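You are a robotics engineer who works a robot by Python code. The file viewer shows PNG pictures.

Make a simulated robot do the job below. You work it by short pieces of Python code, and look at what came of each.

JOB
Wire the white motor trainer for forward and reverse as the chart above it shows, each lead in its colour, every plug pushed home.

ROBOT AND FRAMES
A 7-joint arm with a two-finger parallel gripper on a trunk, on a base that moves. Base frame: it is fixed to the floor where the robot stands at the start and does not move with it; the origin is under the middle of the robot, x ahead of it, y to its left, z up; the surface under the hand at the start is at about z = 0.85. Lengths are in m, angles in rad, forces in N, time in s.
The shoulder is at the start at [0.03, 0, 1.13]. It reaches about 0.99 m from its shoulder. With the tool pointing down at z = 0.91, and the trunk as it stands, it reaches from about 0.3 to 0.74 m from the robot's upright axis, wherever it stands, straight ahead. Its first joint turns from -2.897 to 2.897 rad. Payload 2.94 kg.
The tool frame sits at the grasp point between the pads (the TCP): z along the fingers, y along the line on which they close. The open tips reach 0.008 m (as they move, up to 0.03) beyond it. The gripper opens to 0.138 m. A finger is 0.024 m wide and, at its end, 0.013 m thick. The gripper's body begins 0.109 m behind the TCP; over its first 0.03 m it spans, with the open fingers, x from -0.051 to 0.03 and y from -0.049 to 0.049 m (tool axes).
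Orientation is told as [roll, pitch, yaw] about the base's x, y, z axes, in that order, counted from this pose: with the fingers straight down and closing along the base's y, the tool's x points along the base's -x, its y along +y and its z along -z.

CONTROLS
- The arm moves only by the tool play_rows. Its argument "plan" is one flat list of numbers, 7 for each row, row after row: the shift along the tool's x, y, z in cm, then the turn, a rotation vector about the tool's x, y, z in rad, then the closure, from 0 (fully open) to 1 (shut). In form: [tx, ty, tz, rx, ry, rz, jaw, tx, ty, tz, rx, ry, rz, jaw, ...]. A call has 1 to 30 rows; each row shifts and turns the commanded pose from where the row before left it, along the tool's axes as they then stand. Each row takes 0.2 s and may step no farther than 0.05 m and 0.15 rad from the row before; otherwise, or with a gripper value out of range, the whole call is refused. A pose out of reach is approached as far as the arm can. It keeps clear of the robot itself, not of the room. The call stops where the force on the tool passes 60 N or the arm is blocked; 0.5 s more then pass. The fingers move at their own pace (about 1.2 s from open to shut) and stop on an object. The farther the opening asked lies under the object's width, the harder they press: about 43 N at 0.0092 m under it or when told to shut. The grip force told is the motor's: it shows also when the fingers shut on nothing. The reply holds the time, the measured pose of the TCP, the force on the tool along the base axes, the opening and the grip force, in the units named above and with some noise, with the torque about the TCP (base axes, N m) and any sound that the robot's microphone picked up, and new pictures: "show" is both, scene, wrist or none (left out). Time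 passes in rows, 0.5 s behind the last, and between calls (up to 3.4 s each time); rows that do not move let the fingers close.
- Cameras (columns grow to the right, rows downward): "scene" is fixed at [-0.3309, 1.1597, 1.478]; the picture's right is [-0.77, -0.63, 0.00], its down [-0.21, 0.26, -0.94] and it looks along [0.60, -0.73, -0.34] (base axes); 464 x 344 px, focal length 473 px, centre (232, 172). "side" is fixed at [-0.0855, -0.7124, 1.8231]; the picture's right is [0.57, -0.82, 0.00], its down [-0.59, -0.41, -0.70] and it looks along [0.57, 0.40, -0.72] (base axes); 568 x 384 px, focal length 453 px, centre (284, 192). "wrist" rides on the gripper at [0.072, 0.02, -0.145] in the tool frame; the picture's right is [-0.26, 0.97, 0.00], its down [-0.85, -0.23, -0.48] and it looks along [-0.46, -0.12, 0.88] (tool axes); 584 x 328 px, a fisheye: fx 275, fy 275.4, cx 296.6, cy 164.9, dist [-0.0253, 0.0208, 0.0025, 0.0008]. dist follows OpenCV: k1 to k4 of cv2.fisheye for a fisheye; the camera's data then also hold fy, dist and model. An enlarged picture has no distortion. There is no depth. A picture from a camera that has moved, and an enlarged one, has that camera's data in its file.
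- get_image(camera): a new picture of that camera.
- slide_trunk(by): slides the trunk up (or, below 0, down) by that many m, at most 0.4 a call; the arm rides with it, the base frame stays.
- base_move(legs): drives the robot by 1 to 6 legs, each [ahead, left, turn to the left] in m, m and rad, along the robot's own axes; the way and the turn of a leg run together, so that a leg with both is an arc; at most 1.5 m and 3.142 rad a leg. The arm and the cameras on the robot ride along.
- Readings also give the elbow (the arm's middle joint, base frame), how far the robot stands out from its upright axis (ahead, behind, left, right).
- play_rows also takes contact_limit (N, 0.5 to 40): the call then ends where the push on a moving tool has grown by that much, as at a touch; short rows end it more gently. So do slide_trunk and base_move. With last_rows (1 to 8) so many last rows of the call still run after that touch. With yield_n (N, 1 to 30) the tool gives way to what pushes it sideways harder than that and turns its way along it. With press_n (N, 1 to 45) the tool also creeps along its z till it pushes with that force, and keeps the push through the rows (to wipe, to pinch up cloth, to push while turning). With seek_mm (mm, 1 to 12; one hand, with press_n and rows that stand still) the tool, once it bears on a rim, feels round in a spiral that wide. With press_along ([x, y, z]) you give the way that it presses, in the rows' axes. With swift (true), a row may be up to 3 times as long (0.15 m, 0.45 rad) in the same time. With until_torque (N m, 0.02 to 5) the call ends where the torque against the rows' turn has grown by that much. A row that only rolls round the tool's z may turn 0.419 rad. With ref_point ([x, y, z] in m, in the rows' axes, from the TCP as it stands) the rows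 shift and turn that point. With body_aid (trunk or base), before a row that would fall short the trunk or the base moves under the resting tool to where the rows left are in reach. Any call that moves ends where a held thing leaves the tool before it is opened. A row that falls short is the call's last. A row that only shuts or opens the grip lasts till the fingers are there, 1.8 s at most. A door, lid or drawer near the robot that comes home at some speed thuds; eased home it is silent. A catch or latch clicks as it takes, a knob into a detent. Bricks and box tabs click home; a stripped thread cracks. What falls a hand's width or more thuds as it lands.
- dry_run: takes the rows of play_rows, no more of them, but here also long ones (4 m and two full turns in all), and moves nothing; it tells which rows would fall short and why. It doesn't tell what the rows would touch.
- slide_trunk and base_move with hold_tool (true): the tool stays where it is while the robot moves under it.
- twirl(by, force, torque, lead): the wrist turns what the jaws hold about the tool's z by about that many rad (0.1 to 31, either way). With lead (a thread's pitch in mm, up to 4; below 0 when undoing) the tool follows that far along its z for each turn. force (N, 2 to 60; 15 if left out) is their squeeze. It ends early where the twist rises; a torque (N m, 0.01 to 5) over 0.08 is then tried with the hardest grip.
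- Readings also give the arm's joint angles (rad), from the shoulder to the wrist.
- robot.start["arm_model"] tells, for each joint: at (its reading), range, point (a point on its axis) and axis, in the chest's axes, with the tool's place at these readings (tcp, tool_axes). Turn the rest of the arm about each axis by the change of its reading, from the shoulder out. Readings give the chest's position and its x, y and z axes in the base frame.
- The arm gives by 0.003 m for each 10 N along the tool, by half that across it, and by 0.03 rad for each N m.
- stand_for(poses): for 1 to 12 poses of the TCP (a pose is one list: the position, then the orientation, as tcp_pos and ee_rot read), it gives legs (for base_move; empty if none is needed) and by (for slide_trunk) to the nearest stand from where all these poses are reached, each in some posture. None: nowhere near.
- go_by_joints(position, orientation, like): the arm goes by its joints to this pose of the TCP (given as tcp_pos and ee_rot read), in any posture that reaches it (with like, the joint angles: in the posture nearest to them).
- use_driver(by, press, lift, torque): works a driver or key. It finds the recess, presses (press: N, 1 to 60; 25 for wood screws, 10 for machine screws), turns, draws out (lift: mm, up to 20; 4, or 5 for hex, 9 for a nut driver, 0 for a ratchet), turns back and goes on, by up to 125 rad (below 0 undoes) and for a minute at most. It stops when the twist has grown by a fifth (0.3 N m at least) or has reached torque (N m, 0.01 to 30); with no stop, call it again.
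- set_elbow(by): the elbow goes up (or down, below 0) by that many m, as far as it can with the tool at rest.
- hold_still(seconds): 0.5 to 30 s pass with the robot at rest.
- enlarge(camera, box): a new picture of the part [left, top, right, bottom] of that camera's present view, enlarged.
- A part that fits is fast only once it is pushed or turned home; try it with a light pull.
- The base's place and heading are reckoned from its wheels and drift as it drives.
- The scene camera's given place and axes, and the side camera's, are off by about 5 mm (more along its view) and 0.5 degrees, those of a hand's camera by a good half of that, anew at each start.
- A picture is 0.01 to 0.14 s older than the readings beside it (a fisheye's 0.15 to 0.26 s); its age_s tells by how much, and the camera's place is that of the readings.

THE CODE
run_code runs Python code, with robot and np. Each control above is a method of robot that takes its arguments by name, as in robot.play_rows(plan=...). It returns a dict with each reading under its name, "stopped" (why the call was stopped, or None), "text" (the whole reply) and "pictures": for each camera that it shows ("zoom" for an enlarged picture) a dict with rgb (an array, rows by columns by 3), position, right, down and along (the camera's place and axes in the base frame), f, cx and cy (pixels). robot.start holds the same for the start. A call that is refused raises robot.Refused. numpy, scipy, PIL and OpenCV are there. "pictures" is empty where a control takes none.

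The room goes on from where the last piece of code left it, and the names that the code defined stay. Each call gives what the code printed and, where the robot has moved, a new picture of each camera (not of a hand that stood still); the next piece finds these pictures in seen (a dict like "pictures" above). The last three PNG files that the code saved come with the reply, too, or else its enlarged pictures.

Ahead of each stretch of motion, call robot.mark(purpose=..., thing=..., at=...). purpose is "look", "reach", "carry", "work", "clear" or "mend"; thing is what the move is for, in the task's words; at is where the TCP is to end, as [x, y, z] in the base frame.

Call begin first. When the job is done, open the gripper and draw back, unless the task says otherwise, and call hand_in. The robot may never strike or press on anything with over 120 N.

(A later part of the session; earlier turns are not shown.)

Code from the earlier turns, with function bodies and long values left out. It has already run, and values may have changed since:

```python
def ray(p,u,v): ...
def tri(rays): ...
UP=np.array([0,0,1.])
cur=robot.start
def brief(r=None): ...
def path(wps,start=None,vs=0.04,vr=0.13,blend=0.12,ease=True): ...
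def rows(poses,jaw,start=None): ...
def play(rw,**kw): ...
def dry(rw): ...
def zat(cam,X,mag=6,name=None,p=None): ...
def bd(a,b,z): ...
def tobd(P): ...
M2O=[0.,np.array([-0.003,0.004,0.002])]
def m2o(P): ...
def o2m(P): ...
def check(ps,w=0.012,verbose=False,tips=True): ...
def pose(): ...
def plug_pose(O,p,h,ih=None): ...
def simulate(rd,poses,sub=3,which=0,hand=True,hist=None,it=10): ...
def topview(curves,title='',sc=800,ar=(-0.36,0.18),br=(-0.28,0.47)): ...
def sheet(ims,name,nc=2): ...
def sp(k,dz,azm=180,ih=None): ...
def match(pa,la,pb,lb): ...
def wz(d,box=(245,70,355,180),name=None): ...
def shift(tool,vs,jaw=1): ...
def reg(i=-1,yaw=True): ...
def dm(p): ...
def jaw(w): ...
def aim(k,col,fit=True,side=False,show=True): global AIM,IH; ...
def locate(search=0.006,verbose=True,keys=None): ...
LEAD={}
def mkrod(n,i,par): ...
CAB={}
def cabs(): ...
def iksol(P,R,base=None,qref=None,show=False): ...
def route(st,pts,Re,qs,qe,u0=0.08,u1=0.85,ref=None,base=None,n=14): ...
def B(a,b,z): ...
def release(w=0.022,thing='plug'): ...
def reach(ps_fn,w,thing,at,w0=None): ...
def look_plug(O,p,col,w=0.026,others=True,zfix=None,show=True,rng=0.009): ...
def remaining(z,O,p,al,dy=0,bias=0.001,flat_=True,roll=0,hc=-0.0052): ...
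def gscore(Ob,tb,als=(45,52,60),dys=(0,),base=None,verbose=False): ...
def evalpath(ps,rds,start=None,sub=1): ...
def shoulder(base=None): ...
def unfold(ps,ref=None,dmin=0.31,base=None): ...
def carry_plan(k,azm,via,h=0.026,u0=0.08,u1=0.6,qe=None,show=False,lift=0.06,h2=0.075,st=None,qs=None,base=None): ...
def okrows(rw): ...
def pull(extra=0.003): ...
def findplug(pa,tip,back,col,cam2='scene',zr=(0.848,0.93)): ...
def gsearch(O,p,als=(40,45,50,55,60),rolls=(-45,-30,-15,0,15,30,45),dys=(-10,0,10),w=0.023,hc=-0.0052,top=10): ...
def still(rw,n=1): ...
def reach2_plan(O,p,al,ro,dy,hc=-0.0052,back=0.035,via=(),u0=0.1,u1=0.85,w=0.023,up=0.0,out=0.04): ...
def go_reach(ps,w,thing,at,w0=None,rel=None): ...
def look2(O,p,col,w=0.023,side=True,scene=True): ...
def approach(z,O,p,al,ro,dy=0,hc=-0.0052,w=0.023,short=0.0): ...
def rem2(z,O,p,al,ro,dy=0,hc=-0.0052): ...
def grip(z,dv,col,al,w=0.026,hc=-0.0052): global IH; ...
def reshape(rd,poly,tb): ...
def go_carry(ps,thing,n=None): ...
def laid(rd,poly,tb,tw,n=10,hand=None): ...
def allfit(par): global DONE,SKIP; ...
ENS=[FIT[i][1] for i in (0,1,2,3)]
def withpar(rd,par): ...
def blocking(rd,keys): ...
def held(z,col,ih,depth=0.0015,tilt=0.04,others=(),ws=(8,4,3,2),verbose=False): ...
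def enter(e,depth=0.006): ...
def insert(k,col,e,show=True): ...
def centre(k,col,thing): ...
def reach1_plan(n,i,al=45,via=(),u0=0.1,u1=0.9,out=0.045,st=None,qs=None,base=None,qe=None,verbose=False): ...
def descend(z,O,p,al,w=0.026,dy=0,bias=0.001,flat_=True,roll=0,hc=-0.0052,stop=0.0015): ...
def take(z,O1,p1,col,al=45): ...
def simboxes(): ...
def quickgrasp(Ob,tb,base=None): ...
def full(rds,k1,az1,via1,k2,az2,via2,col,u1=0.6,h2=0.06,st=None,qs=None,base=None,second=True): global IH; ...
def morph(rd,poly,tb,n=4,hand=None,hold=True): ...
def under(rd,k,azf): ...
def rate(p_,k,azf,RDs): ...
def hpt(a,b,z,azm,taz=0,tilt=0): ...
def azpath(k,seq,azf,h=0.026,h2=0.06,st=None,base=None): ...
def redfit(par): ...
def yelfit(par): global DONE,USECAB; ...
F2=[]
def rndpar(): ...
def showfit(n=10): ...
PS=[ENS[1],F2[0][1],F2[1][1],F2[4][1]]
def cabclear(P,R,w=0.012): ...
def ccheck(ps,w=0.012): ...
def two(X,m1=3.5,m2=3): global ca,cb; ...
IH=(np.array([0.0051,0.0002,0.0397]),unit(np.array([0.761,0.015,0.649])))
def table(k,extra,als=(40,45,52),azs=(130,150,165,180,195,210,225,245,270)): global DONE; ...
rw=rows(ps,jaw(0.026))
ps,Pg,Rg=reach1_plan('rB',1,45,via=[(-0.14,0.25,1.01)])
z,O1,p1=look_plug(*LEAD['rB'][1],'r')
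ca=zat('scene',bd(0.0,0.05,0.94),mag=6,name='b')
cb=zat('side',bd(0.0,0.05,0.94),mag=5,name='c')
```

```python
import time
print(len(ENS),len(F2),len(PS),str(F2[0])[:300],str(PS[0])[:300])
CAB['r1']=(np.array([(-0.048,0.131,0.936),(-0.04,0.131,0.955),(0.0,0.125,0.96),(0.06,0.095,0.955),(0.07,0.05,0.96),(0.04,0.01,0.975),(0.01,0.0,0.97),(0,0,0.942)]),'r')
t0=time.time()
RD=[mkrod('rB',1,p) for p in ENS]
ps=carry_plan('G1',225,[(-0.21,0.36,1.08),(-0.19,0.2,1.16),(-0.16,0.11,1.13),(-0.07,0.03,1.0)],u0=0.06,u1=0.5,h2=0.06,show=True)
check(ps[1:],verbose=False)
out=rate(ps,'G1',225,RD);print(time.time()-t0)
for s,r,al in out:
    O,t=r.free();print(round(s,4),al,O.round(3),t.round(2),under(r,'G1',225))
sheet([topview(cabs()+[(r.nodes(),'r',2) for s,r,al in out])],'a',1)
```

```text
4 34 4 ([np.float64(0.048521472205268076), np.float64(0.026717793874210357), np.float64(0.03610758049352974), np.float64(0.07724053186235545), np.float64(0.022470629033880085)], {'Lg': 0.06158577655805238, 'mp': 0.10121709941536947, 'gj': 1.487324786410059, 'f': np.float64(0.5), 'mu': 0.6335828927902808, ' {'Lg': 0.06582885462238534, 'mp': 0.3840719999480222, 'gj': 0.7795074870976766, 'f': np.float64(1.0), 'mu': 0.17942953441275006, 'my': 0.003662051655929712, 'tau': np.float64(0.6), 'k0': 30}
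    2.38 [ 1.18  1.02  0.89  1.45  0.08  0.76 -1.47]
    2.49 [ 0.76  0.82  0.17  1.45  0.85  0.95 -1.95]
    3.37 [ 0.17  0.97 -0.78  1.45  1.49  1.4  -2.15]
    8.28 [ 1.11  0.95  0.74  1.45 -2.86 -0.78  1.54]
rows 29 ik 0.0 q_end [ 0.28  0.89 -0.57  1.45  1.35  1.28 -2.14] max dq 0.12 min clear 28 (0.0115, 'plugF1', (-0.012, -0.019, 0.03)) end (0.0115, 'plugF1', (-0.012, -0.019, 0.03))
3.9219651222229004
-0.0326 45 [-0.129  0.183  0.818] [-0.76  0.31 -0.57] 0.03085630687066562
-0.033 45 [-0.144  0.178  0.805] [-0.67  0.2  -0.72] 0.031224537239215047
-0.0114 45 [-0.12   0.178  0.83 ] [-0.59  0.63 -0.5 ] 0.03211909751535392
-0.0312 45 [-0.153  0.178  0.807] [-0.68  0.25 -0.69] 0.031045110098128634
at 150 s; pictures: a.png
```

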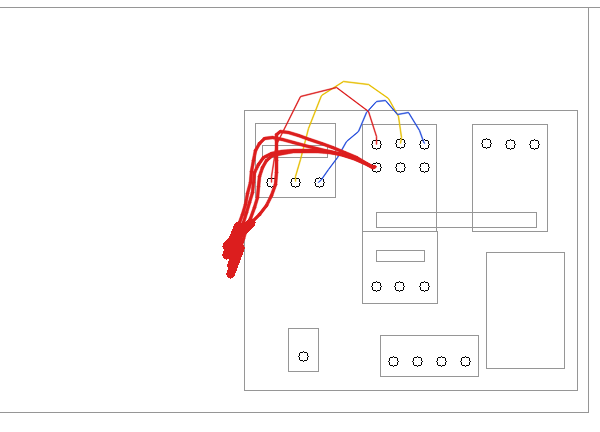

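```python
def hang_plan(via,end,azm,u0=0.06,u1=0.7,lift=0.05,st=None,qs=None,base=None,tilt=(0,0),show=False):
    st=st or pose();qs=np.array(cur['joint angles']) if qs is None else qs;Pe,Re=hpt(*end,azm,*tilt);qe=iksol(Pe,Re,show=show,qref=qs,base=base);O=st[0]+st[1]@IH[0]
    w=route(st,[O+UP*lift]+[B(*v) for v in via]+[Pe+Re@IH[0]],Re,qs,qe,u0,u1,ref=IH[0],n=24,base=base)
    return path(unfold(w,IH[0],base=base),blend=0.08,start=st)
ims=[]
ps1=hang_plan([(-0.21,0.34,1.15)],(-0.2,0.09,1.165),245,show=True);check(ps1[1:])
R1_=[]
for rd in RD:
    r=rd.copy();r.dt=0.2;simulate(r,[pose()]+ps1+[ps1[-1]]*4,sub=2,it=8);R1_.append(r);O,t=r.free();print(O.round(3),t.round(2))
ims.append(topview(cabs()+[(r.nodes(),'r',2) for r in R1_]))
for seq,azf in [([(-0.19,0.075,1.10,245),(-0.13,0.02,1.03,240),(-0.06,0.0,0.985,230)],225),([(-0.2,0.075,1.10,245),(-0.16,0.02,1.03,240,150,15),(-0.08,0.0,0.975,230,150,15)],225),([(-0.2,0.075,1.10,235),(-0.16,0.02,1.03,225,150,20),(-0.08,0.0,0.975,215,150,20)],210)]:
    p2=azpath('G1',seq,azf,st=ps1[-1],h2=0.045);rs=[]
    for rd in R1_:
        r=rd.copy();simulate(r,[ps1[-1]]+p2+[sp('G1',0,azf)]*3,sub=2,it=8);rs.append(r);O,t=r.free();print(O.round(3),t.round(2),quickgrasp(O,t)[:3],round(under(r,'G1',azf),3))
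    ims.append(topview(cabs()+[(r.nodes(),'r',2) for r in rs]))
sheet(ims,'a')
```

```text
2.84 [ 0.92  0.25  0.27  1.66  0.7   1.47 -1.92]
    7.03 [ 1.31  0.31  0.76  1.66 -2.57 -1.4   1.32]
rows 22 ik 0.0 q_end [ 0.2   0.29 -0.62  1.66  0.88  1.61 -2.06] max dq 0.12 min clear 0 (0.0465, 'table', (-0.012, -0.019, 0.03)) end (0.2373, 'rwall', (0.0, 0.0, -0.272))
[-0.182  0.134  0.912] [ 0.    0.04 -1.  ]
[-0.186  0.129  0.902] [-0.02  0.04 -1.  ]
[-0.18   0.132  0.917] [-0.01  0.01 -1.  ]
[-0.188  0.126  0.897] [-0.    0.05 -1.  ]
[-0.175  0.128  0.867] [-0.98  0.09 -0.19] (0.015, 45, 0) 0.032
[-0.179  0.13   0.867] [-0.97  0.24 -0.04] (0.012199999999999999, 52, 0) 0.032
[-0.167  0.123  0.867] [-0.97  0.13 -0.22] (0.015, 45, 0) 0.032
[-0.18   0.122  0.867] [-0.98 -0.17 -0.04] (0.012199999999999999, 52, 0) 0.031
[-0.166  0.129  0.867] [-0.97 -0.   -0.23] (0.015, 45, 0) 0.032
[-0.181  0.128  0.868] [-1.    0.05 -0.  ] (0.009, 60, 0) 0.032
[-0.169  0.122  0.867] [-0.98 -0.01 -0.21] (0.015, 45, 0) 0.032
[-0.181  0.122  0.868] [-0.99 -0.17 -0.01] (0.0104, 52, 0) 0.031
[-0.167  0.12   0.867] [-0.97  0.08 -0.23] (0.015, 45, 0) 0.032
[-0.18   0.128  0.867] [-0.97  0.24 -0.04] (0.012199999999999999, 52, 0) 0.032
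[-0.166  0.118  0.867] [-0.95  0.17 -0.26] (0.015, 45, 0) 0.032
[-0.175  0.121  0.867] [-0.99  0.05 -0.1 ] (0.012199999999999999, 52, 0) 0.032
at 150 s; pictures: a.png
```

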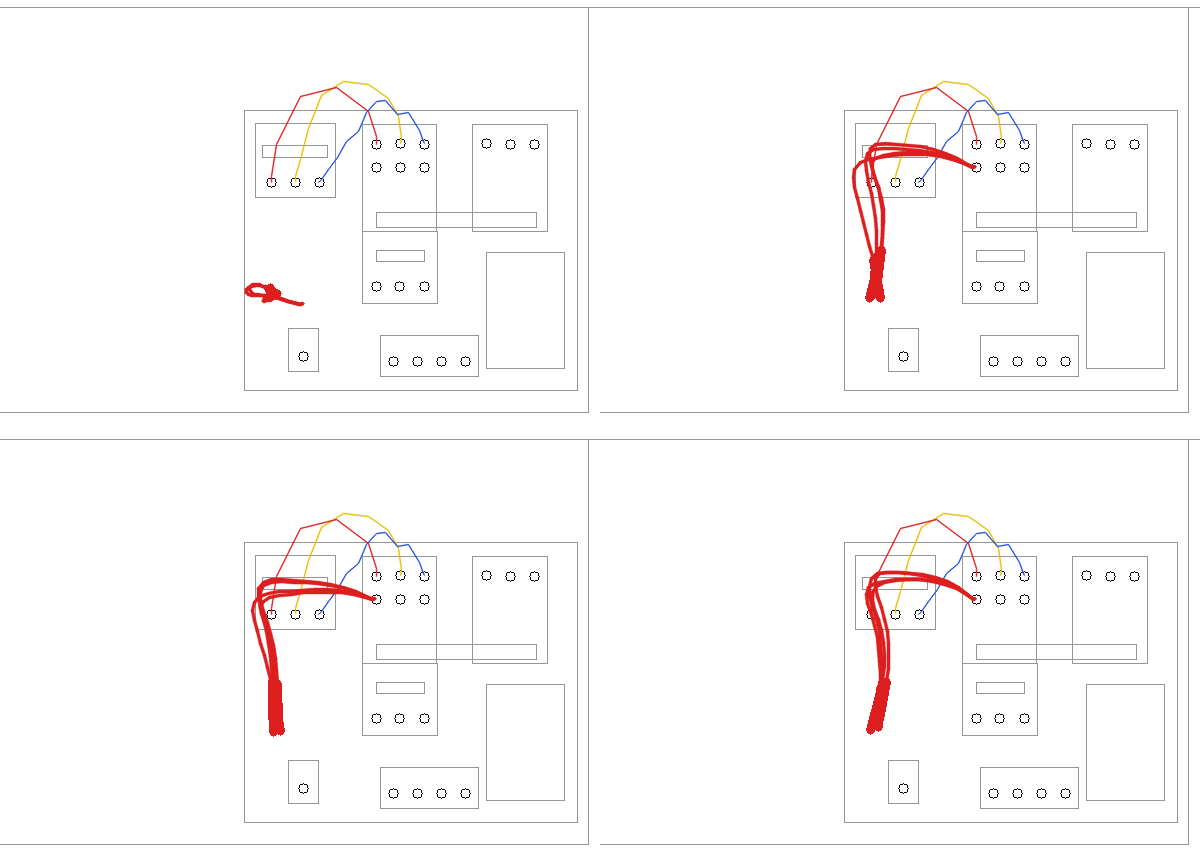

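```python
ps1=hang_plan([(-0.21,0.34,1.15)],(-0.205,0.09,1.16),245)
go_carry(ps1,'red lead, first plug to FORWARD lower 1')
two(bd(-0.19,0.11,1.0),3,2.2)
```

```text
t 155.2 tcp [ 0.511  -0.3753  1.1903] rot [ 0.023 -0.78   1.214] F [0.7, -0.3, 0.1] w 0.012 gf 43.0 
 q [0.197, 0.279, -0.621, 1.686, 0.871, 1.602, -2.079] stop None
at 156 s; pictures: scene, wrist, side, a.png, b.png
```

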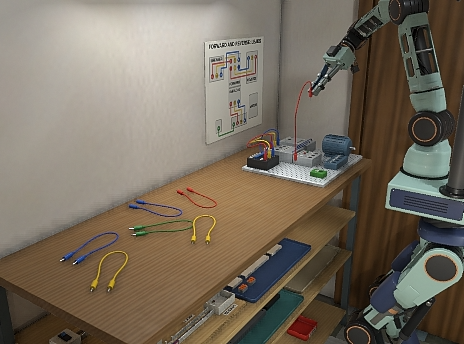

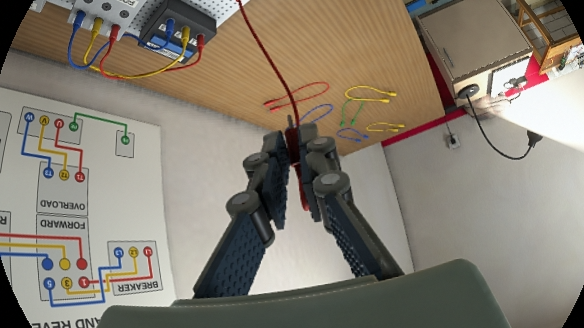

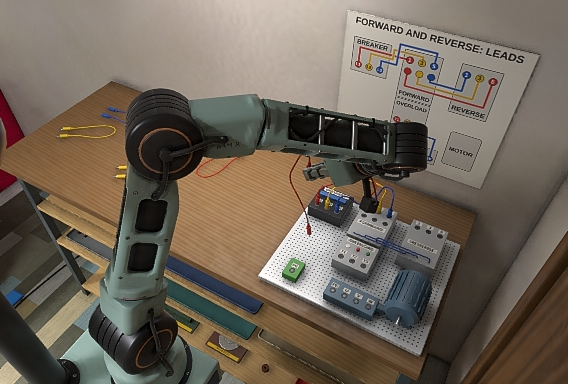

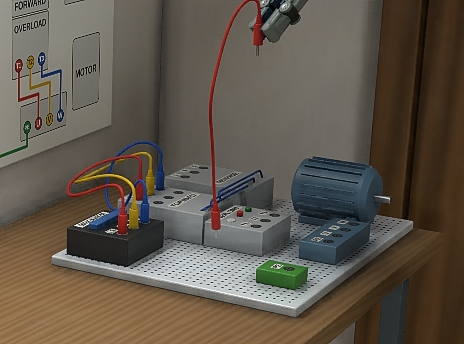

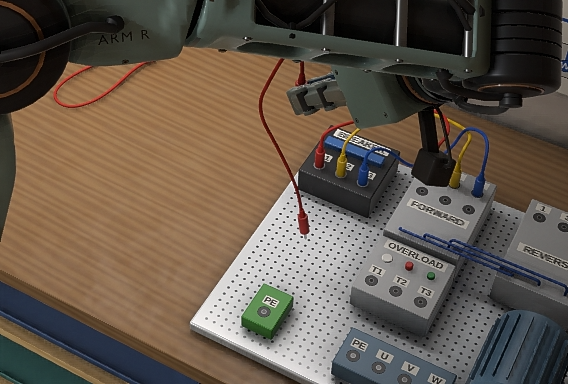

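```python
X,err=tri([ray(ca,216,230),ray(cb,305,233)]);print(tobd(X),err)
c=match(cb,[(281,62),(268,80),(261,105),(270,135),(290,175),(301,205),(303,215)],ca,[(250,0),(238,12),(222,50),(212,95),(211,140),(214,190),(216,208)]);print(c.round(3))
R1_=[]
for rd in RD:
    r=rd.copy();r.dt=0.2;simulate(r,[ps1[0]]+ps1+[ps1[-1]]*4,sub=2,it=8);R1_.append(r);O,t=r.free();print(O.round(3),t.round(2))
print(R1_[1].nodes()[::3].round(3))
```

```text
[-0.1645  0.0924  0.9141] [0.0010466938969348697, 0.001046693896934698]
[[-0.184  0.123  1.178]
 [-0.18   0.139  1.144]
 [-0.176  0.148  1.102]
 [-0.173  0.138  1.059]
 [-0.166  0.115  1.001]
 [-0.164  0.1    0.958]
 [-0.165  0.096  0.945]]
[-0.18   0.151  0.907] [ 0.    0.04 -1.  ]
[-0.183  0.147  0.897] [-0.02  0.04 -1.  ]
[-0.178  0.15   0.912] [-0.01  0.01 -1.  ]
[-0.185  0.143  0.892] [-0.    0.05 -1.  ]
[[-0.196  0.11   1.195]
 [-0.191  0.139  1.201]
 [-0.19   0.15   1.154]
 [-0.194  0.157  1.107]
 [-0.19   0.157  1.06 ]
 [-0.184  0.15   1.013]
 [-0.183  0.146  0.965]
 [-0.183  0.148  0.883]]
at 156 s; pictures: none, as the robot has not moved
```

```python
two(bd(-0.19,0.11,1.0),3,2.2)
```

```text
at 158 s; pictures: a.png, b.png
```

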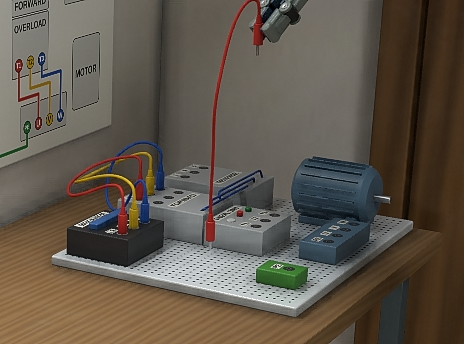

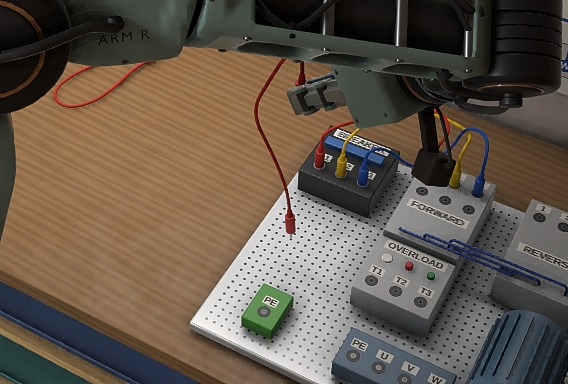

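```python
X,err=tri([ray(ca,211,241),ray(cb,291,232)]);print(tobd(X),err)
st0=plug_pose(m2o(LEAD['rB'][1][0]),dm(LEAD['rB'][1][1]),UP)
R1_=[]
for rd in RD:
    r=rd.copy();r.dt=0.2;simulate(r,[st0]+ps1+[ps1[-1]]*4,sub=2,it=8);R1_.append(r);O,t=r.free();print(O.round(3),t.round(2))
def lay(k,cands,RR,col,name='a',h2=0.045):
    ims=[];out=[]
    for seq,azf in cands:
        p2=azpath(k,seq,azf,h2=h2);rs=[];print(seq,azf,len(p2))
        for rd in RR:
            r=rd.copy();simulate(r,[pose()]+p2+[sp(k,0,azf)]*3,sub=2,it=8);rs.append(r);O,t=r.free();print('   ',O.round(3),t.round(2),np.round(quickgrasp(O,t)[:3],3),round(under(r,k,azf),3))
        ims.append(topview(cabs()+[(r.nodes(),col,2) for r in rs]));out.append((p2,rs))
    sheet(ims,name);return out
LY=lay('G1',[([(-0.215,0.09,1.115,245),(-0.17,0.01,1.05,245),(-0.08,-0.01,0.99,235)],225),
 ([(-0.215,0.09,1.115,255),(-0.19,0.0,1.05,260),(-0.09,-0.02,0.99,245)],228),
 ([(-0.215,0.09,1.115,255),(-0.19,0.0,1.05,260,180,20),(-0.10,-0.02,0.98,245,180,25)],228),
 ([(-0.215,0.09,1.115,245),(-0.12,0.03,1.09,240),(-0.05,0.0,1.03,230)],225)],R1_,'r')
```

```text
[-0.1658  0.11    0.9051] [2.2226956500830025e-05, 2.2226956500811515e-05]
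[-0.189  0.131  0.908] [ 0.    0.04 -1.  ]
[-0.193  0.127  0.897] [-0.02  0.04 -1.  ]
[-0.187  0.13   0.913] [-0.01  0.01 -1.  ]
[-0.194  0.123  0.893] [-0.    0.05 -1.  ]
[(-0.215, 0.09, 1.115, 245), (-0.17, 0.01, 1.05, 245), (-0.08, -0.01, 0.99, 235)] 225 10
    [-0.185  0.13   0.867] [-0.99  0.09 -0.13] [ 0.014 45.     0.   ] 0.034
    [-0.187  0.131  0.868] [-0.95  0.32 -0.01] [ 0.01 52.    0.  ] 0.034
    [-0.18   0.124  0.867] [-0.98  0.18 -0.11] [ 0.012 52.     0.   ] 0.034
    [-0.189  0.125  0.868] [-0.99  0.12  0.  ] [ 0.009 60.     0.   ] 0.034
[(-0.215, 0.09, 1.115, 255), (-0.19, 0.0, 1.05, 260), (-0.09, -0.02, 0.99, 245)] 228 11
    [-0.19   0.127  0.867] [-0.98  0.14 -0.12] [ 0.012 52.     0.   ] 0.034
    [-0.186  0.132  0.868] [-0.93  0.36 -0.02] [ 0.011 52.     0.   ] 0.034
    [-0.184  0.127  0.867] [-0.97  0.2  -0.12] [ 0.013 45.     0.   ] 0.034
    [-0.188  0.125  0.868] [-1.   -0.03  0.03] [ 0.009 60.     0.   ] 0.033
[(-0.215, 0.09, 1.115, 255), (-0.19, 0.0, 1.05, 260, 180, 20), (-0.1, -0.02, 0.98, 245, 180, 25)] 228 12
    [-0.171  0.13   0.867] [-0.98  0.06 -0.19] [ 0.015 45.     0.   ] 0.034
    [-0.192  0.147  0.867] [-0.13  0.98 -0.14] [ 0.015 45.     0.   ] 0.033
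    [-0.181  0.126  0.867] [-0.99  0.07 -0.11] [ 0.012 52.     0.   ] 0.034
    [-0.184  0.128  0.868] [-1.   -0.07  0.01] [ 0.009 60.     0.   ] 0.033
[(-0.215, 0.09, 1.115, 245), (-0.12, 0.03, 1.09, 240), (-0.05, 0.0, 1.03, 230)] 225 10
    [-0.186  0.125  0.867] [-0.98  0.18 -0.07] [ 0.012 52.     0.   ] 0.034
    [-0.184  0.126  0.868] [-0.92  0.38  0.  ] [ 0.009 60.     0.   ] 0.034
    [-0.172  0.121  0.867] [-0.95  0.27 -0.16] [ 0.015 45.     0.   ] 0.035
    [-0.186  0.122  0.868] [-0.97  0.22 -0.01] [ 0.01 52.    0.  ] 0.034
at 158 s; pictures: a.png
```

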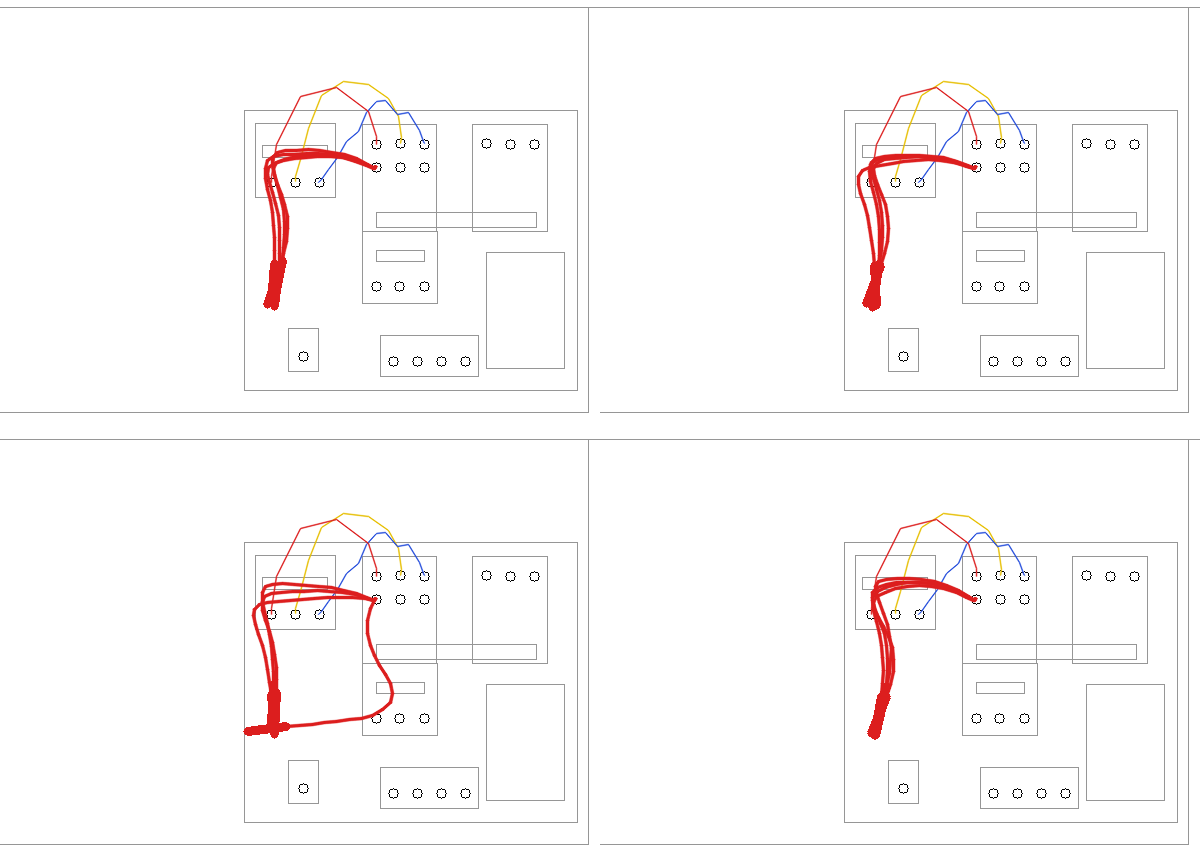

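```python
seq=[(-0.238,0.103,1.122,245),(-0.175,0.02,1.06,245),(-0.08,-0.005,0.99,235)]
p2=azpath('G1',seq,225,h2=0.045);check(p2);print([tobd(o2m(P+R@IH[0])).round(3).tolist() for P,R in p2])
n=len(p2)-3
go_carry(p2[:n],'red lead, first plug to FORWARD lower 1')
two(bd(-0.11,0.07,0.93),4,3)
```

```text
rows 10 ik 0.0 q_end [ 0.32  0.88 -0.52  1.45  1.32  1.25 -2.13] max dq 0.12 min clear 9 (0.0115, 'plugF1', (-0.012, -0.019, 0.03)) end (0.0115, 'plugF1', (-0.012, -0.019, 0.03))
[[-0.218, 0.094, 1.144], [-0.226, 0.088, 1.112], [-0.206, 0.061, 1.091], [-0.186, 0.035, 1.071], [-0.159, 0.017, 1.049], [-0.128, 0.008, 1.025], [-0.096, -0.0, 1.002], [-0.064, -0.003, 0.978], [-0.036, -0.001, 0.95], [-0.03, -0.0, 0.932]]
t 160.2 tcp [ 0.6303 -0.4486  1.032 ] rot [ 0.019 -0.792  1.067] F [0.5, -0.5, -0.5] w 0.012 gf 42.7 
 q [0.367, 0.761, -0.541, 1.45, 1.143, 1.461, -2.192] stop None
at 160 s; pictures: scene, wrist, side, a.png, b.png
```

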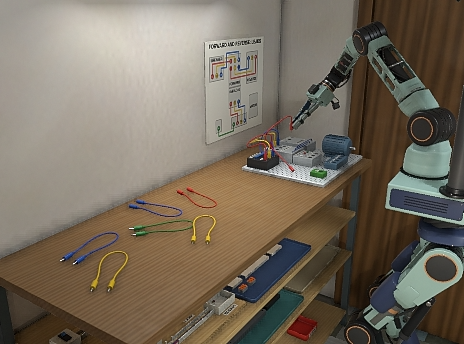

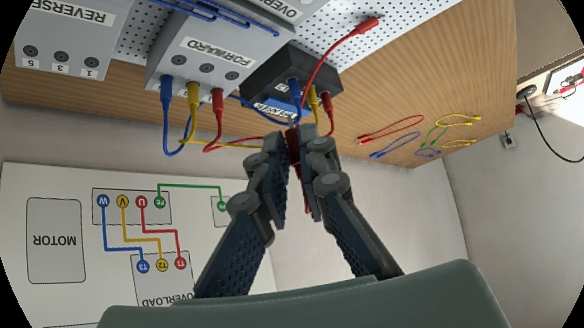

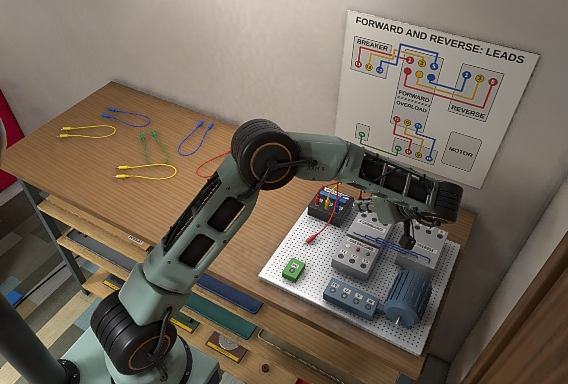

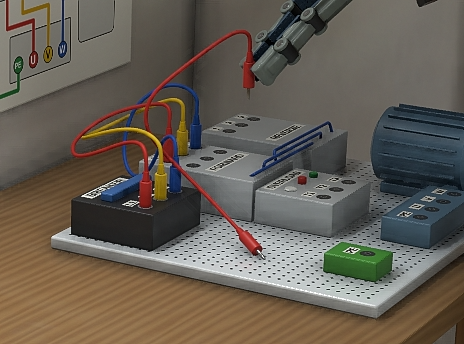

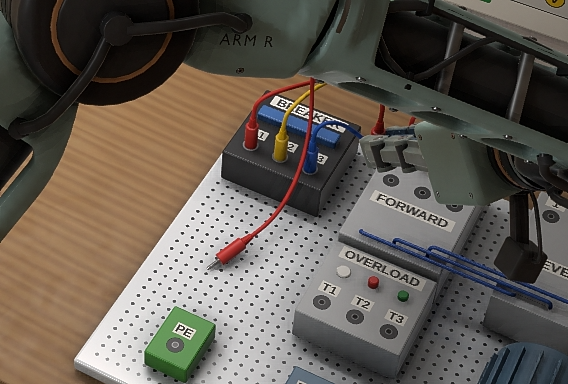

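```python
go_carry(p2[n:],'red lead, first plug to FORWARD lower 1');e=aim('G1','r')
```

```text
t 161.6 tcp [ 0.6888 -0.4407  0.9664] rot [ 0.016 -0.782  0.876] F [-0.4, -0.1, 0.4] w 0.012 gf 43.3 
 q [0.319, 0.873, -0.511, 1.45, 1.306, 1.248, -2.124] stop None
sockets 6 G1 G3 G5 R1 R3 R5 adj [ 0.0002 -0.0019 -0.0004  0.0019  0.0004 -0.0018] rms px 0.04
plug [ 0.7043 -0.4241  0.9322] [-0.0112  0.0032 -0.9999] n [94, 39] med 0.07 {}
IH (array([ 0.005 , -0.0002,  0.0404]), array([ 0.7099, -0.0005,  0.7043])) tip-socket mm [ 0.1  1.3 12.6] axis [-0.011  0.004 -1.   ]
at 162 s; pictures: scene, wrist, side, a.png, b.png
```

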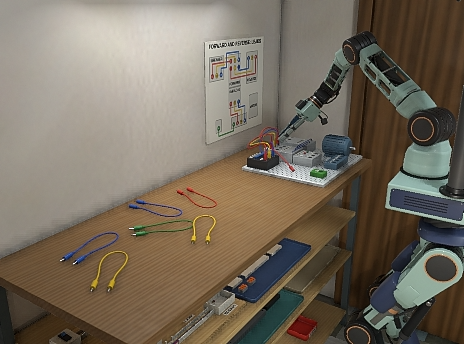

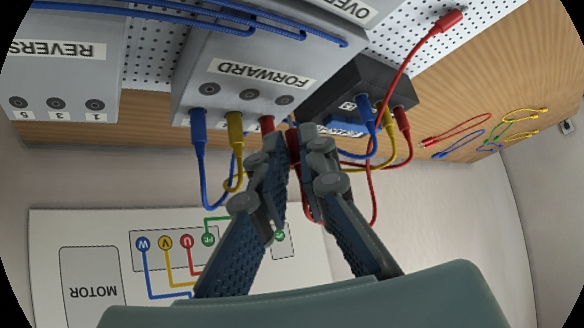

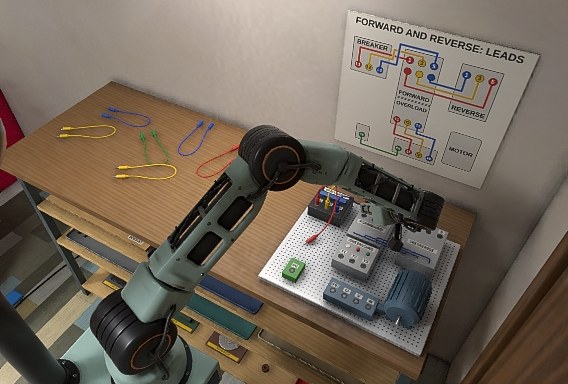

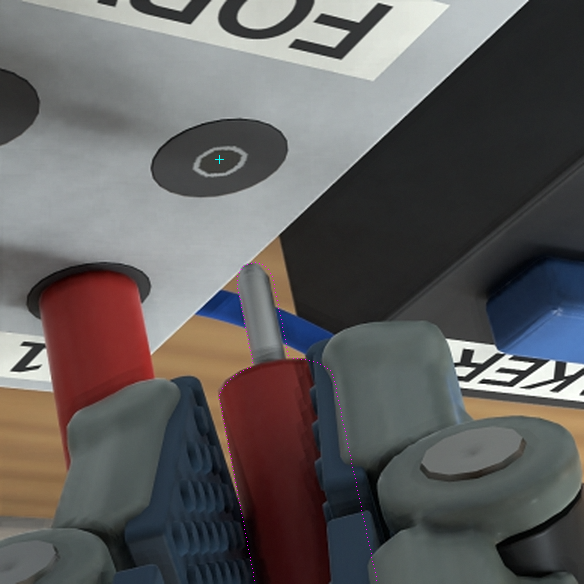

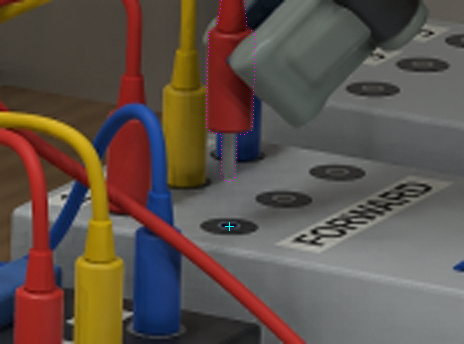

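```python
e=centre('G1','r','red lead, first plug into FORWARD lower 1')
```

```text
t 162.3 tcp [ 0.6861 -0.4435  0.9555] rot [ 0.002 -0.791  0.885] F [0.5, -0.6, 0.7] w 0.012 gf 42.7 
 q [0.33, 0.883, -0.501, 1.468, 1.323, 1.234, -2.164] stop None
sockets 6 G3 G1 G5 R1 R3 R5 adj [ 0.0004 -0.0033 -0.0005  0.0011 -0.001  -0.0001] rms px 0.13
plug [ 0.7026 -0.4259  0.9224] [-0.0058 -0.0068 -1.    ] n [118, 38] med 0.04 {}
IH (array([ 0.0049, -0.0002,  0.0407]), array([ 0.7172, -0.    ,  0.6968])) tip-socket mm [-1.7 -0.5  2.8] axis [-0.006 -0.006 -1.   ]
at 163 s; pictures: scene, wrist, side, a.png, b.png
```

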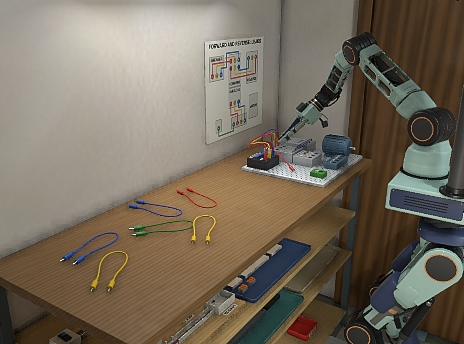

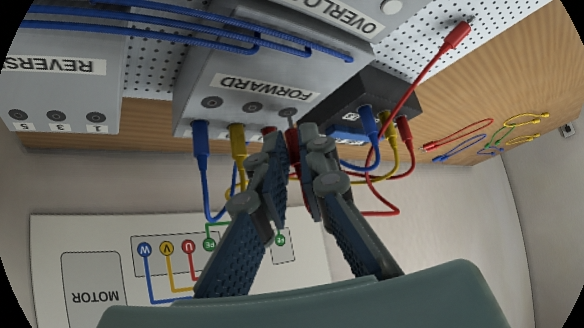

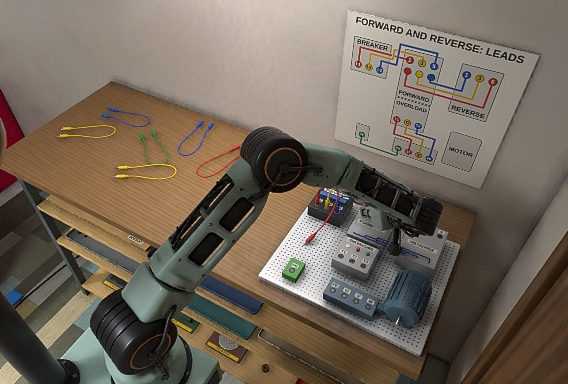

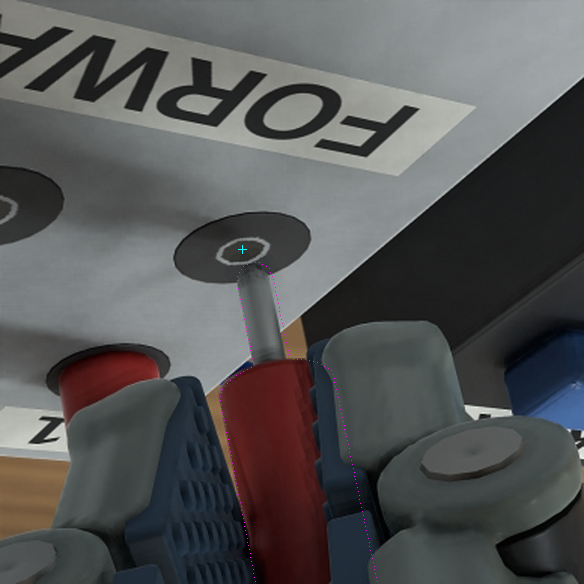

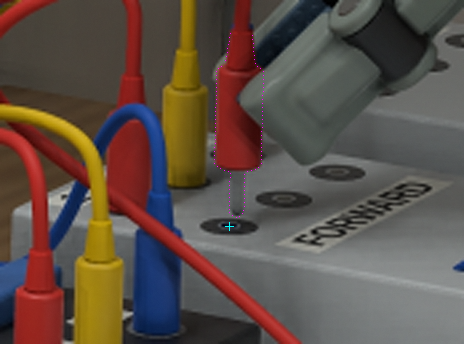

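```python
def seat(k,col,e):
    if np.hypot(e[0],e[1])>0.0011:
        play(still(shift(AIM[0],[(-e[0],-e[1],min(0,0.0015-e[2]))])));brief();e=aim(k,col,fit=False,show=False)
        if np.hypot(e[0],e[1])>0.0012: aim(k,col);print('still off');return False
    return insert(k,col,e)
ok=seat('G1','r',e)
```

```text
t 163.8 tcp [ 0.6886 -0.4438  0.9545] rot [ 0.002 -0.791  0.887] F [-0.2, 0.2, 0.0] w 0.012 gf 43.6 
 q [0.33, 0.887, -0.499, 1.459, 1.323, 1.232, -2.159] stop None
sockets 5 G3 G1 G5 R1 R3 adj [-0.0017 -0.002   0.0002  0.0013  0.0003 -0.0009] rms px 0.03
IH (array([ 0.0049, -0.0002,  0.0407]), array([ 0.7172, -0.    ,  0.6968])) tip-socket mm [-0.1 -0.7  1.9] axis [-0.007 -0.006 -1.   ]
t 165.2 tcp [ 0.6868 -0.4428  0.9477] rot [-0.001 -0.798  0.889] F [0.6, 2.0, 3.5] w 0.012 gf 42.8 
 q [0.339, 0.897, -0.49, 1.466, 1.335, 1.229, -2.182] stop None
sockets 5 G3 G1 G5 R1 R3 adj [-0.0002 -0.0019 -0.0003  0.0004  0.0009 -0.    ] rms px 0.07
IH (array([ 0.0049, -0.0002,  0.0407]), array([ 0.7172, -0.    ,  0.6968])) tip-socket mm [-0.3 -0.1 -4.1] axis [-0.001 -0.002 -1.   ]
t 167.0 tcp [ 0.6854 -0.443   0.9384] rot [-0.005 -0.806  0.892] F [-1.1, 0.7, 15.3] w 0.012 gf 42.7 
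 q [0.349, 0.915, -0.476, 1.468, 1.349, 1.218, -2.206] stop None
['heard: snap']
pull 0.0099 [1.35, 0.31, -0.34] []
sockets 4 G3 G5 R1 R3 adj [-0.0005 -0.0019  0.0005  0.0015  0.     -0.0002] rms px 0.08
IH (array([ 0.0049, -0.0002,  0.0407]), array([ 0.7172, -0.    ,  0.6968])) tip-socket mm [ -0.6  -0.5 -14. ] axis [-0.008 -0.006 -1.   ]
HOME
at 168 s; pictures: scene, wrist, side, a.png, b.png
```

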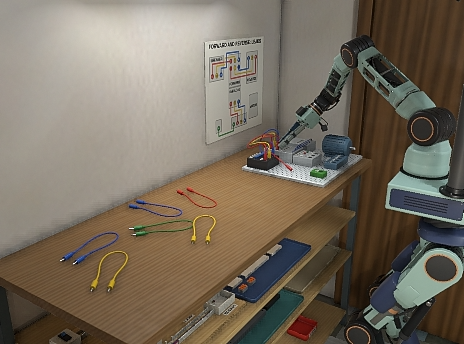

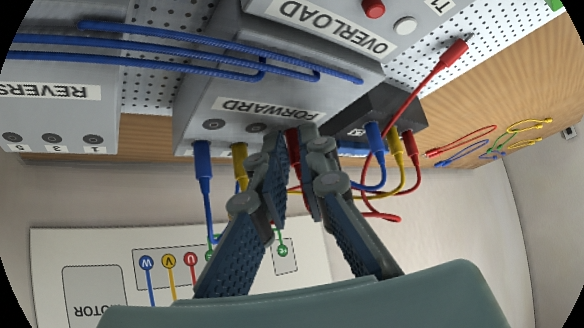

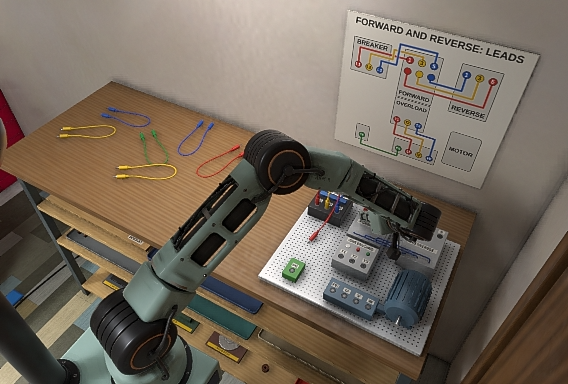

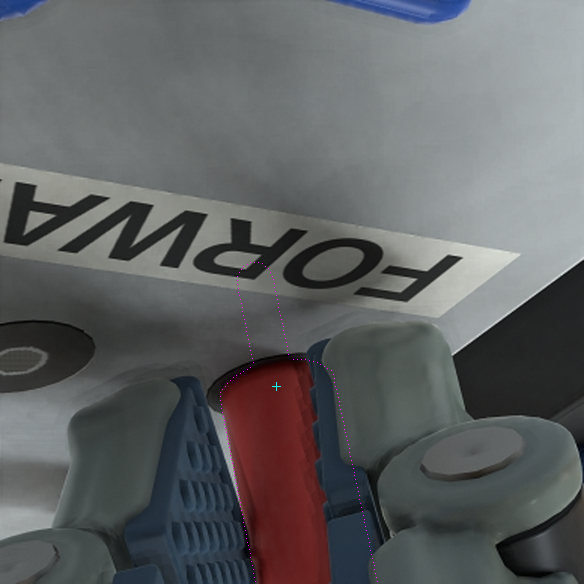

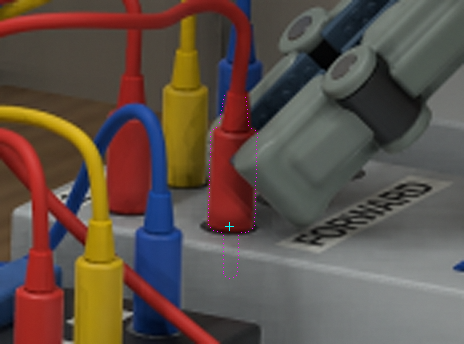

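```python
pull.__defaults__=(0.004,)
two(bd(-0.10,0.08,0.90),6,4.5);wz(locate(),(300,20,480,240),'c')
```

```text
sockets 4 G3 G5 R1 R3 adj [-0.0005 -0.0019  0.0005  0.0015 -0.     -0.0003] rms px 0.09
at 168 s; pictures: a.png, b.png, c.png
```

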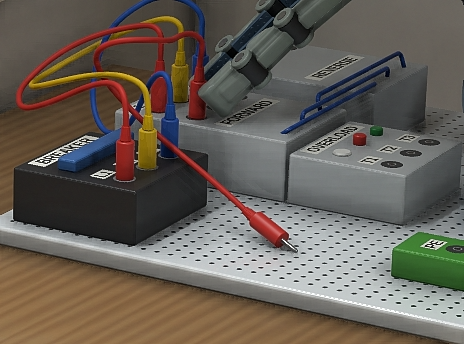

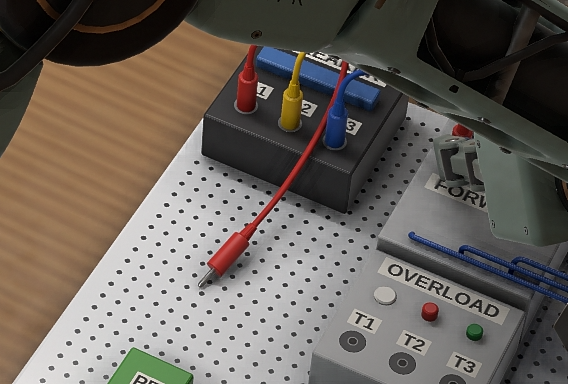

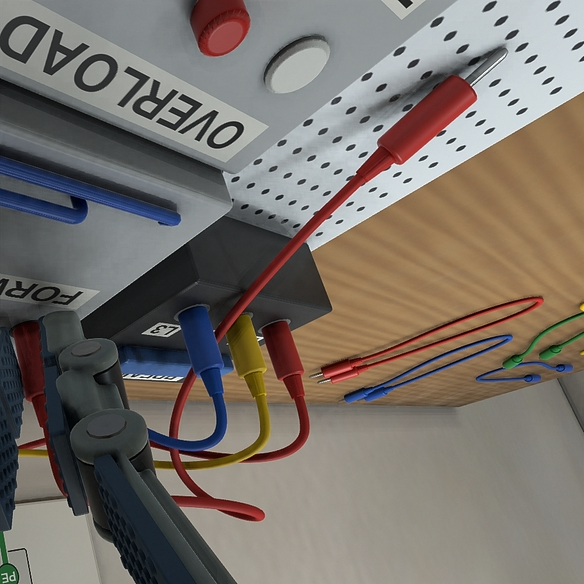

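```python
Of,pf=findplug(cb,(200,288),(254,224),'r')
res=gsearch(Of,pf,als=(45,50,55),rolls=(-15,0,15),dys=(0,),w=0.0235)
```

```text
plug [ 0.5763 -0.3371  0.8674] [-0.9265  0.1706 -0.3355] n [57, 37] med 0.33 {}
bd [-0.1489  0.0999  0.8674] az 164.1 el -19.6
(0.012, 45, 0, 0, (0.0301, 'plugL1', (-0.012, 0.041, -0.06)), (0.0073, 'board'), 0.644)
(0.0115, 45, -15, 0, (0.0254, 'plugG1', (-0.051, -0.05, -0.109)), (0.0014, 'board'), 0.643)
(0.0115, 45, 15, 0, (0.0192, 'plugL1', (-0.012, 0.041, -0.06)), (0.0014, 'board'), 0.653)
(0.011, 50, 0, 0, (0.0367, 'plugL1', (-0.012, 0.041, -0.06)), (0.0077, 'board'), 0.621)
(0.0105, 50, -15, 0, (0.0296, 'fwd', (-0.014, -0.035, -0.034)), (0.0019, 'board'), 0.621)
(0.0105, 50, 15, 0, (0.0249, 'plugL1', (-0.012, 0.041, -0.06)), (0.0019, 'board'), 0.631)
(0.01, 55, 0, 0, (0.0405, 'brk', (-0.014, 0.03, -0.011)), (0.0082, 'board'), 0.597)
(0.0095, 55, -15, 0, (0.0315, 'fwd', (-0.014, -0.035, -0.034)), (0.0023, 'board'), 0.597)
(0.0095, 55, 15, 0, (0.0311, 'plugL1', (-0.012, 0.041, -0.06)), (0.0023, 'board'), 0.609)
at 168 s; pictures: a.png, b.png
```

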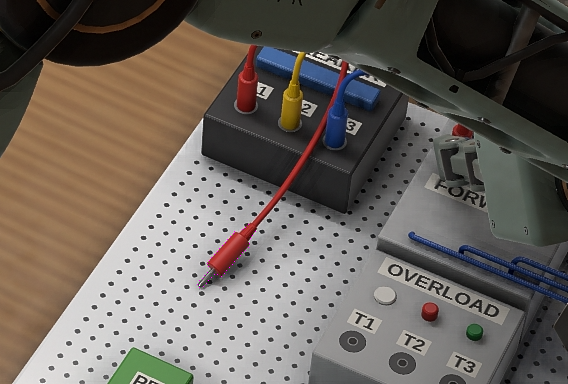

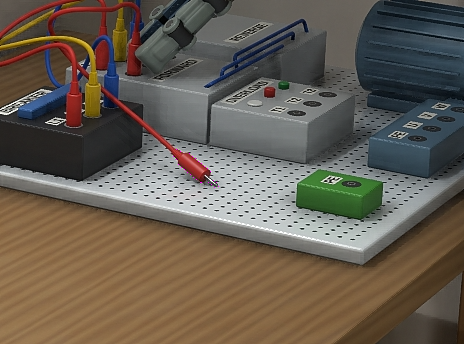

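```python
CAB['r2']=(np.array([(-0.03,0,0.942),(-0.027,0.01,0.965),(-0.01,0.06,0.97),(0.01,0.1,0.965),(-0.01,0.095,0.94),(-0.05,0.086,0.915),(-0.09,0.087,0.895)]),'r')
ps,Pg,Rg=reach2_plan(Of,pf,45,0,0,via=[(-0.11,0.01,1.0)],w=0.0235,u0=0.12)
ccheck(ps[1:],0.0235)
check(ps[1:],0.0235,verbose=True)
print([tobd(o2m(P)).round(3).tolist() for P,R in ps])
rw=rows(ps,jaw(0.0235));print(okrows(rw));r=dry(rw[:30])
```

```text
rows 15 ik 0.0001 q_end [-0.16  1.18 -0.91  0.97  0.73  1.74 -0.27] max dq 0.16 min clear 0 (0.0173, 'plugG1', (-0.012, -0.012, 0.03)) end (0.0317, 'plugL2', (-0.014, 0.031, -0.025))
approach (0.0301, 'plugL1', (-0.012, 0.041, -0.06))
  cables 0 (0.022, 'r2', (-0.012, -0.012, 0.03)) end (0.024, 'r2', (-0.012, 0.012, 0.025))
rows 15 ik 0.0001 q_end [-0.16  1.18 -0.91  0.97  0.73  1.74 -0.27] max dq 0.16 min clear 0 (0.0173, 'plugG1', (-0.012, -0.012, 0.03)) end (0.0317, 'plugL2', (-0.014, 0.031, -0.025))
[ 0.34  0.89 -0.55  1.4   1.24  1.33 -2.01] (0.0173, 'plugG1', (-0.012, -0.012, 0.03))
[ 0.32  0.9  -0.58  1.33  1.17  1.4  -1.85] (0.0231, 'plugG1', (-0.012, -0.012, 0.03))
[ 0.3   0.9  -0.61  1.29  1.11  1.46 -1.7 ] (0.0245, 'plugG1', (-0.012, -0.025, 0.03))
[ 0.26  0.91 -0.64  1.26  1.05  1.51 -1.55] (0.0293, 'wires', (0.012, -0.025, 0.03))
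[ 0.22  0.91 -0.67  1.23  1.    1.56 -1.41] (0.0332, 'wires', (0.012, -0.025, 0.03))
[ 0.18  0.92 -0.7   1.2   0.95  1.6  -1.27] (0.0372, 'wires', (0.012, -0.025, 0.03))
[ 0.14  0.94 -0.73  1.16  0.91  1.64 -1.14] (0.0394, 'wires', (0.012, -0.025, 0.03))
[ 0.1   0.97 -0.76  1.11  0.87  1.67 -0.99] (0.0398, 'wires', (0.0, -0.025, 0.03))
[ 0.06  1.01 -0.78  1.06  0.84  1.7  -0.85] (0.0417, 'wires', (-0.012, -0.025, 0.03))
[ 0.02  1.05 -0.81  1.    0.82  1.74 -0.71] (0.0443, 'fwd', (-0.012, -0.025, 0.03))
[-0.02  1.08 -0.84  0.95  0.79  1.77 -0.57] (0.0454, 'plugL2', (-0.012, 0.025, 0.03))
[-0.05  1.12 -0.86  0.9   0.77  1.8  -0.44] (0.0408, 'plugL2', (-0.012, 0.025, 0.025))
[-0.09  1.16 -0.89  0.86  0.75  1.82 -0.32] (0.0366, 'plugL2', (-0.014, 0.027, 0.002))
[-0.13  1.18 -0.91  0.89  0.73  1.79 -0.25] (0.0317, 'plugL2', (-0.014, 0.031, -0.007))
[-0.16  1.18 -0.91  0.97  0.73  1.74 -0.27] (0.0317, 'plugL2', (-0.014, 0.031, -0.025))
[[-0.055, -0.026, 0.952], [-0.065, -0.032, 0.968], [-0.073, -0.031, 0.977], [-0.081, -0.022, 0.982], [-0.089, -0.013, 0.987], [-0.098, -0.004, 0.992], [-0.105, 0.006, 0.996], [-0.108, 0.016, 0.997], [-0.107, 0.027, 0.993], [-0.105, 0.039, 0.988], [-0.103, 0.05, 0.983], [-0.101, 0.061, 0.979], [-0.099, 0.072, 0.974], [-0.099, 0.081, 0.967], [-0.105, 0.087, 0.95], [-0.113, 0.09, 0.933]]
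True
every row is in reach
at 168 s; pictures: scene, wrist, side
```

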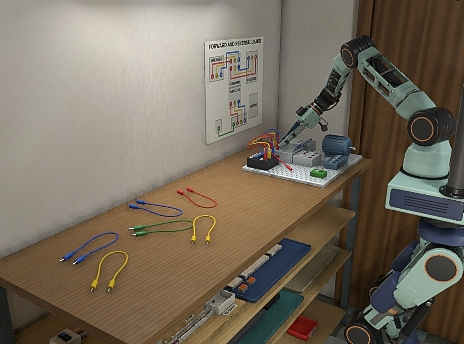

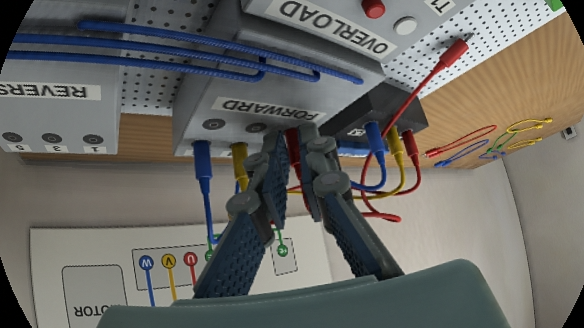

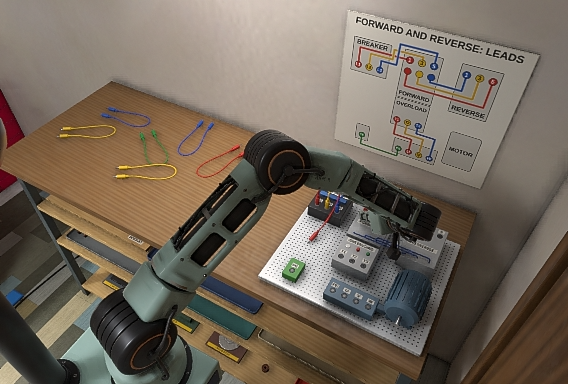

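```python
go_reach(ps,0.0235,'red lead, second plug',Pg,w0=0.0195,rel='red lead, plug in FORWARD lower 1')
z,O1,p1=look2(Of,pf,'r',w=0.0235)
```

```text
t 172.2 tcp [ 0.6106 -0.3428  0.9364] rot [ 0.003  0.445 -0.18 ] F [0.9, 0.3, -0.1] w 0.0234 gf 0.1 
 q [-0.157, 1.173, -0.899, 0.974, 0.724, 1.74, -0.272] stop None
sockets 8 T1 T2 PE T3 PM U V W adj [ 0.0021 -0.0029 -0.0011  0.0006  0.0003 -0.0024] rms px 0.03
plug [ 0.5745 -0.3376  0.8585] [-0.9378  0.1732 -0.3008] n [184, 14, 11] med 0.3 {}
moved mm [-1.8 -0.2 -8.9] az 164.1 el -17.5
at 172 s; pictures: scene, wrist, side, a.png, b.png
```

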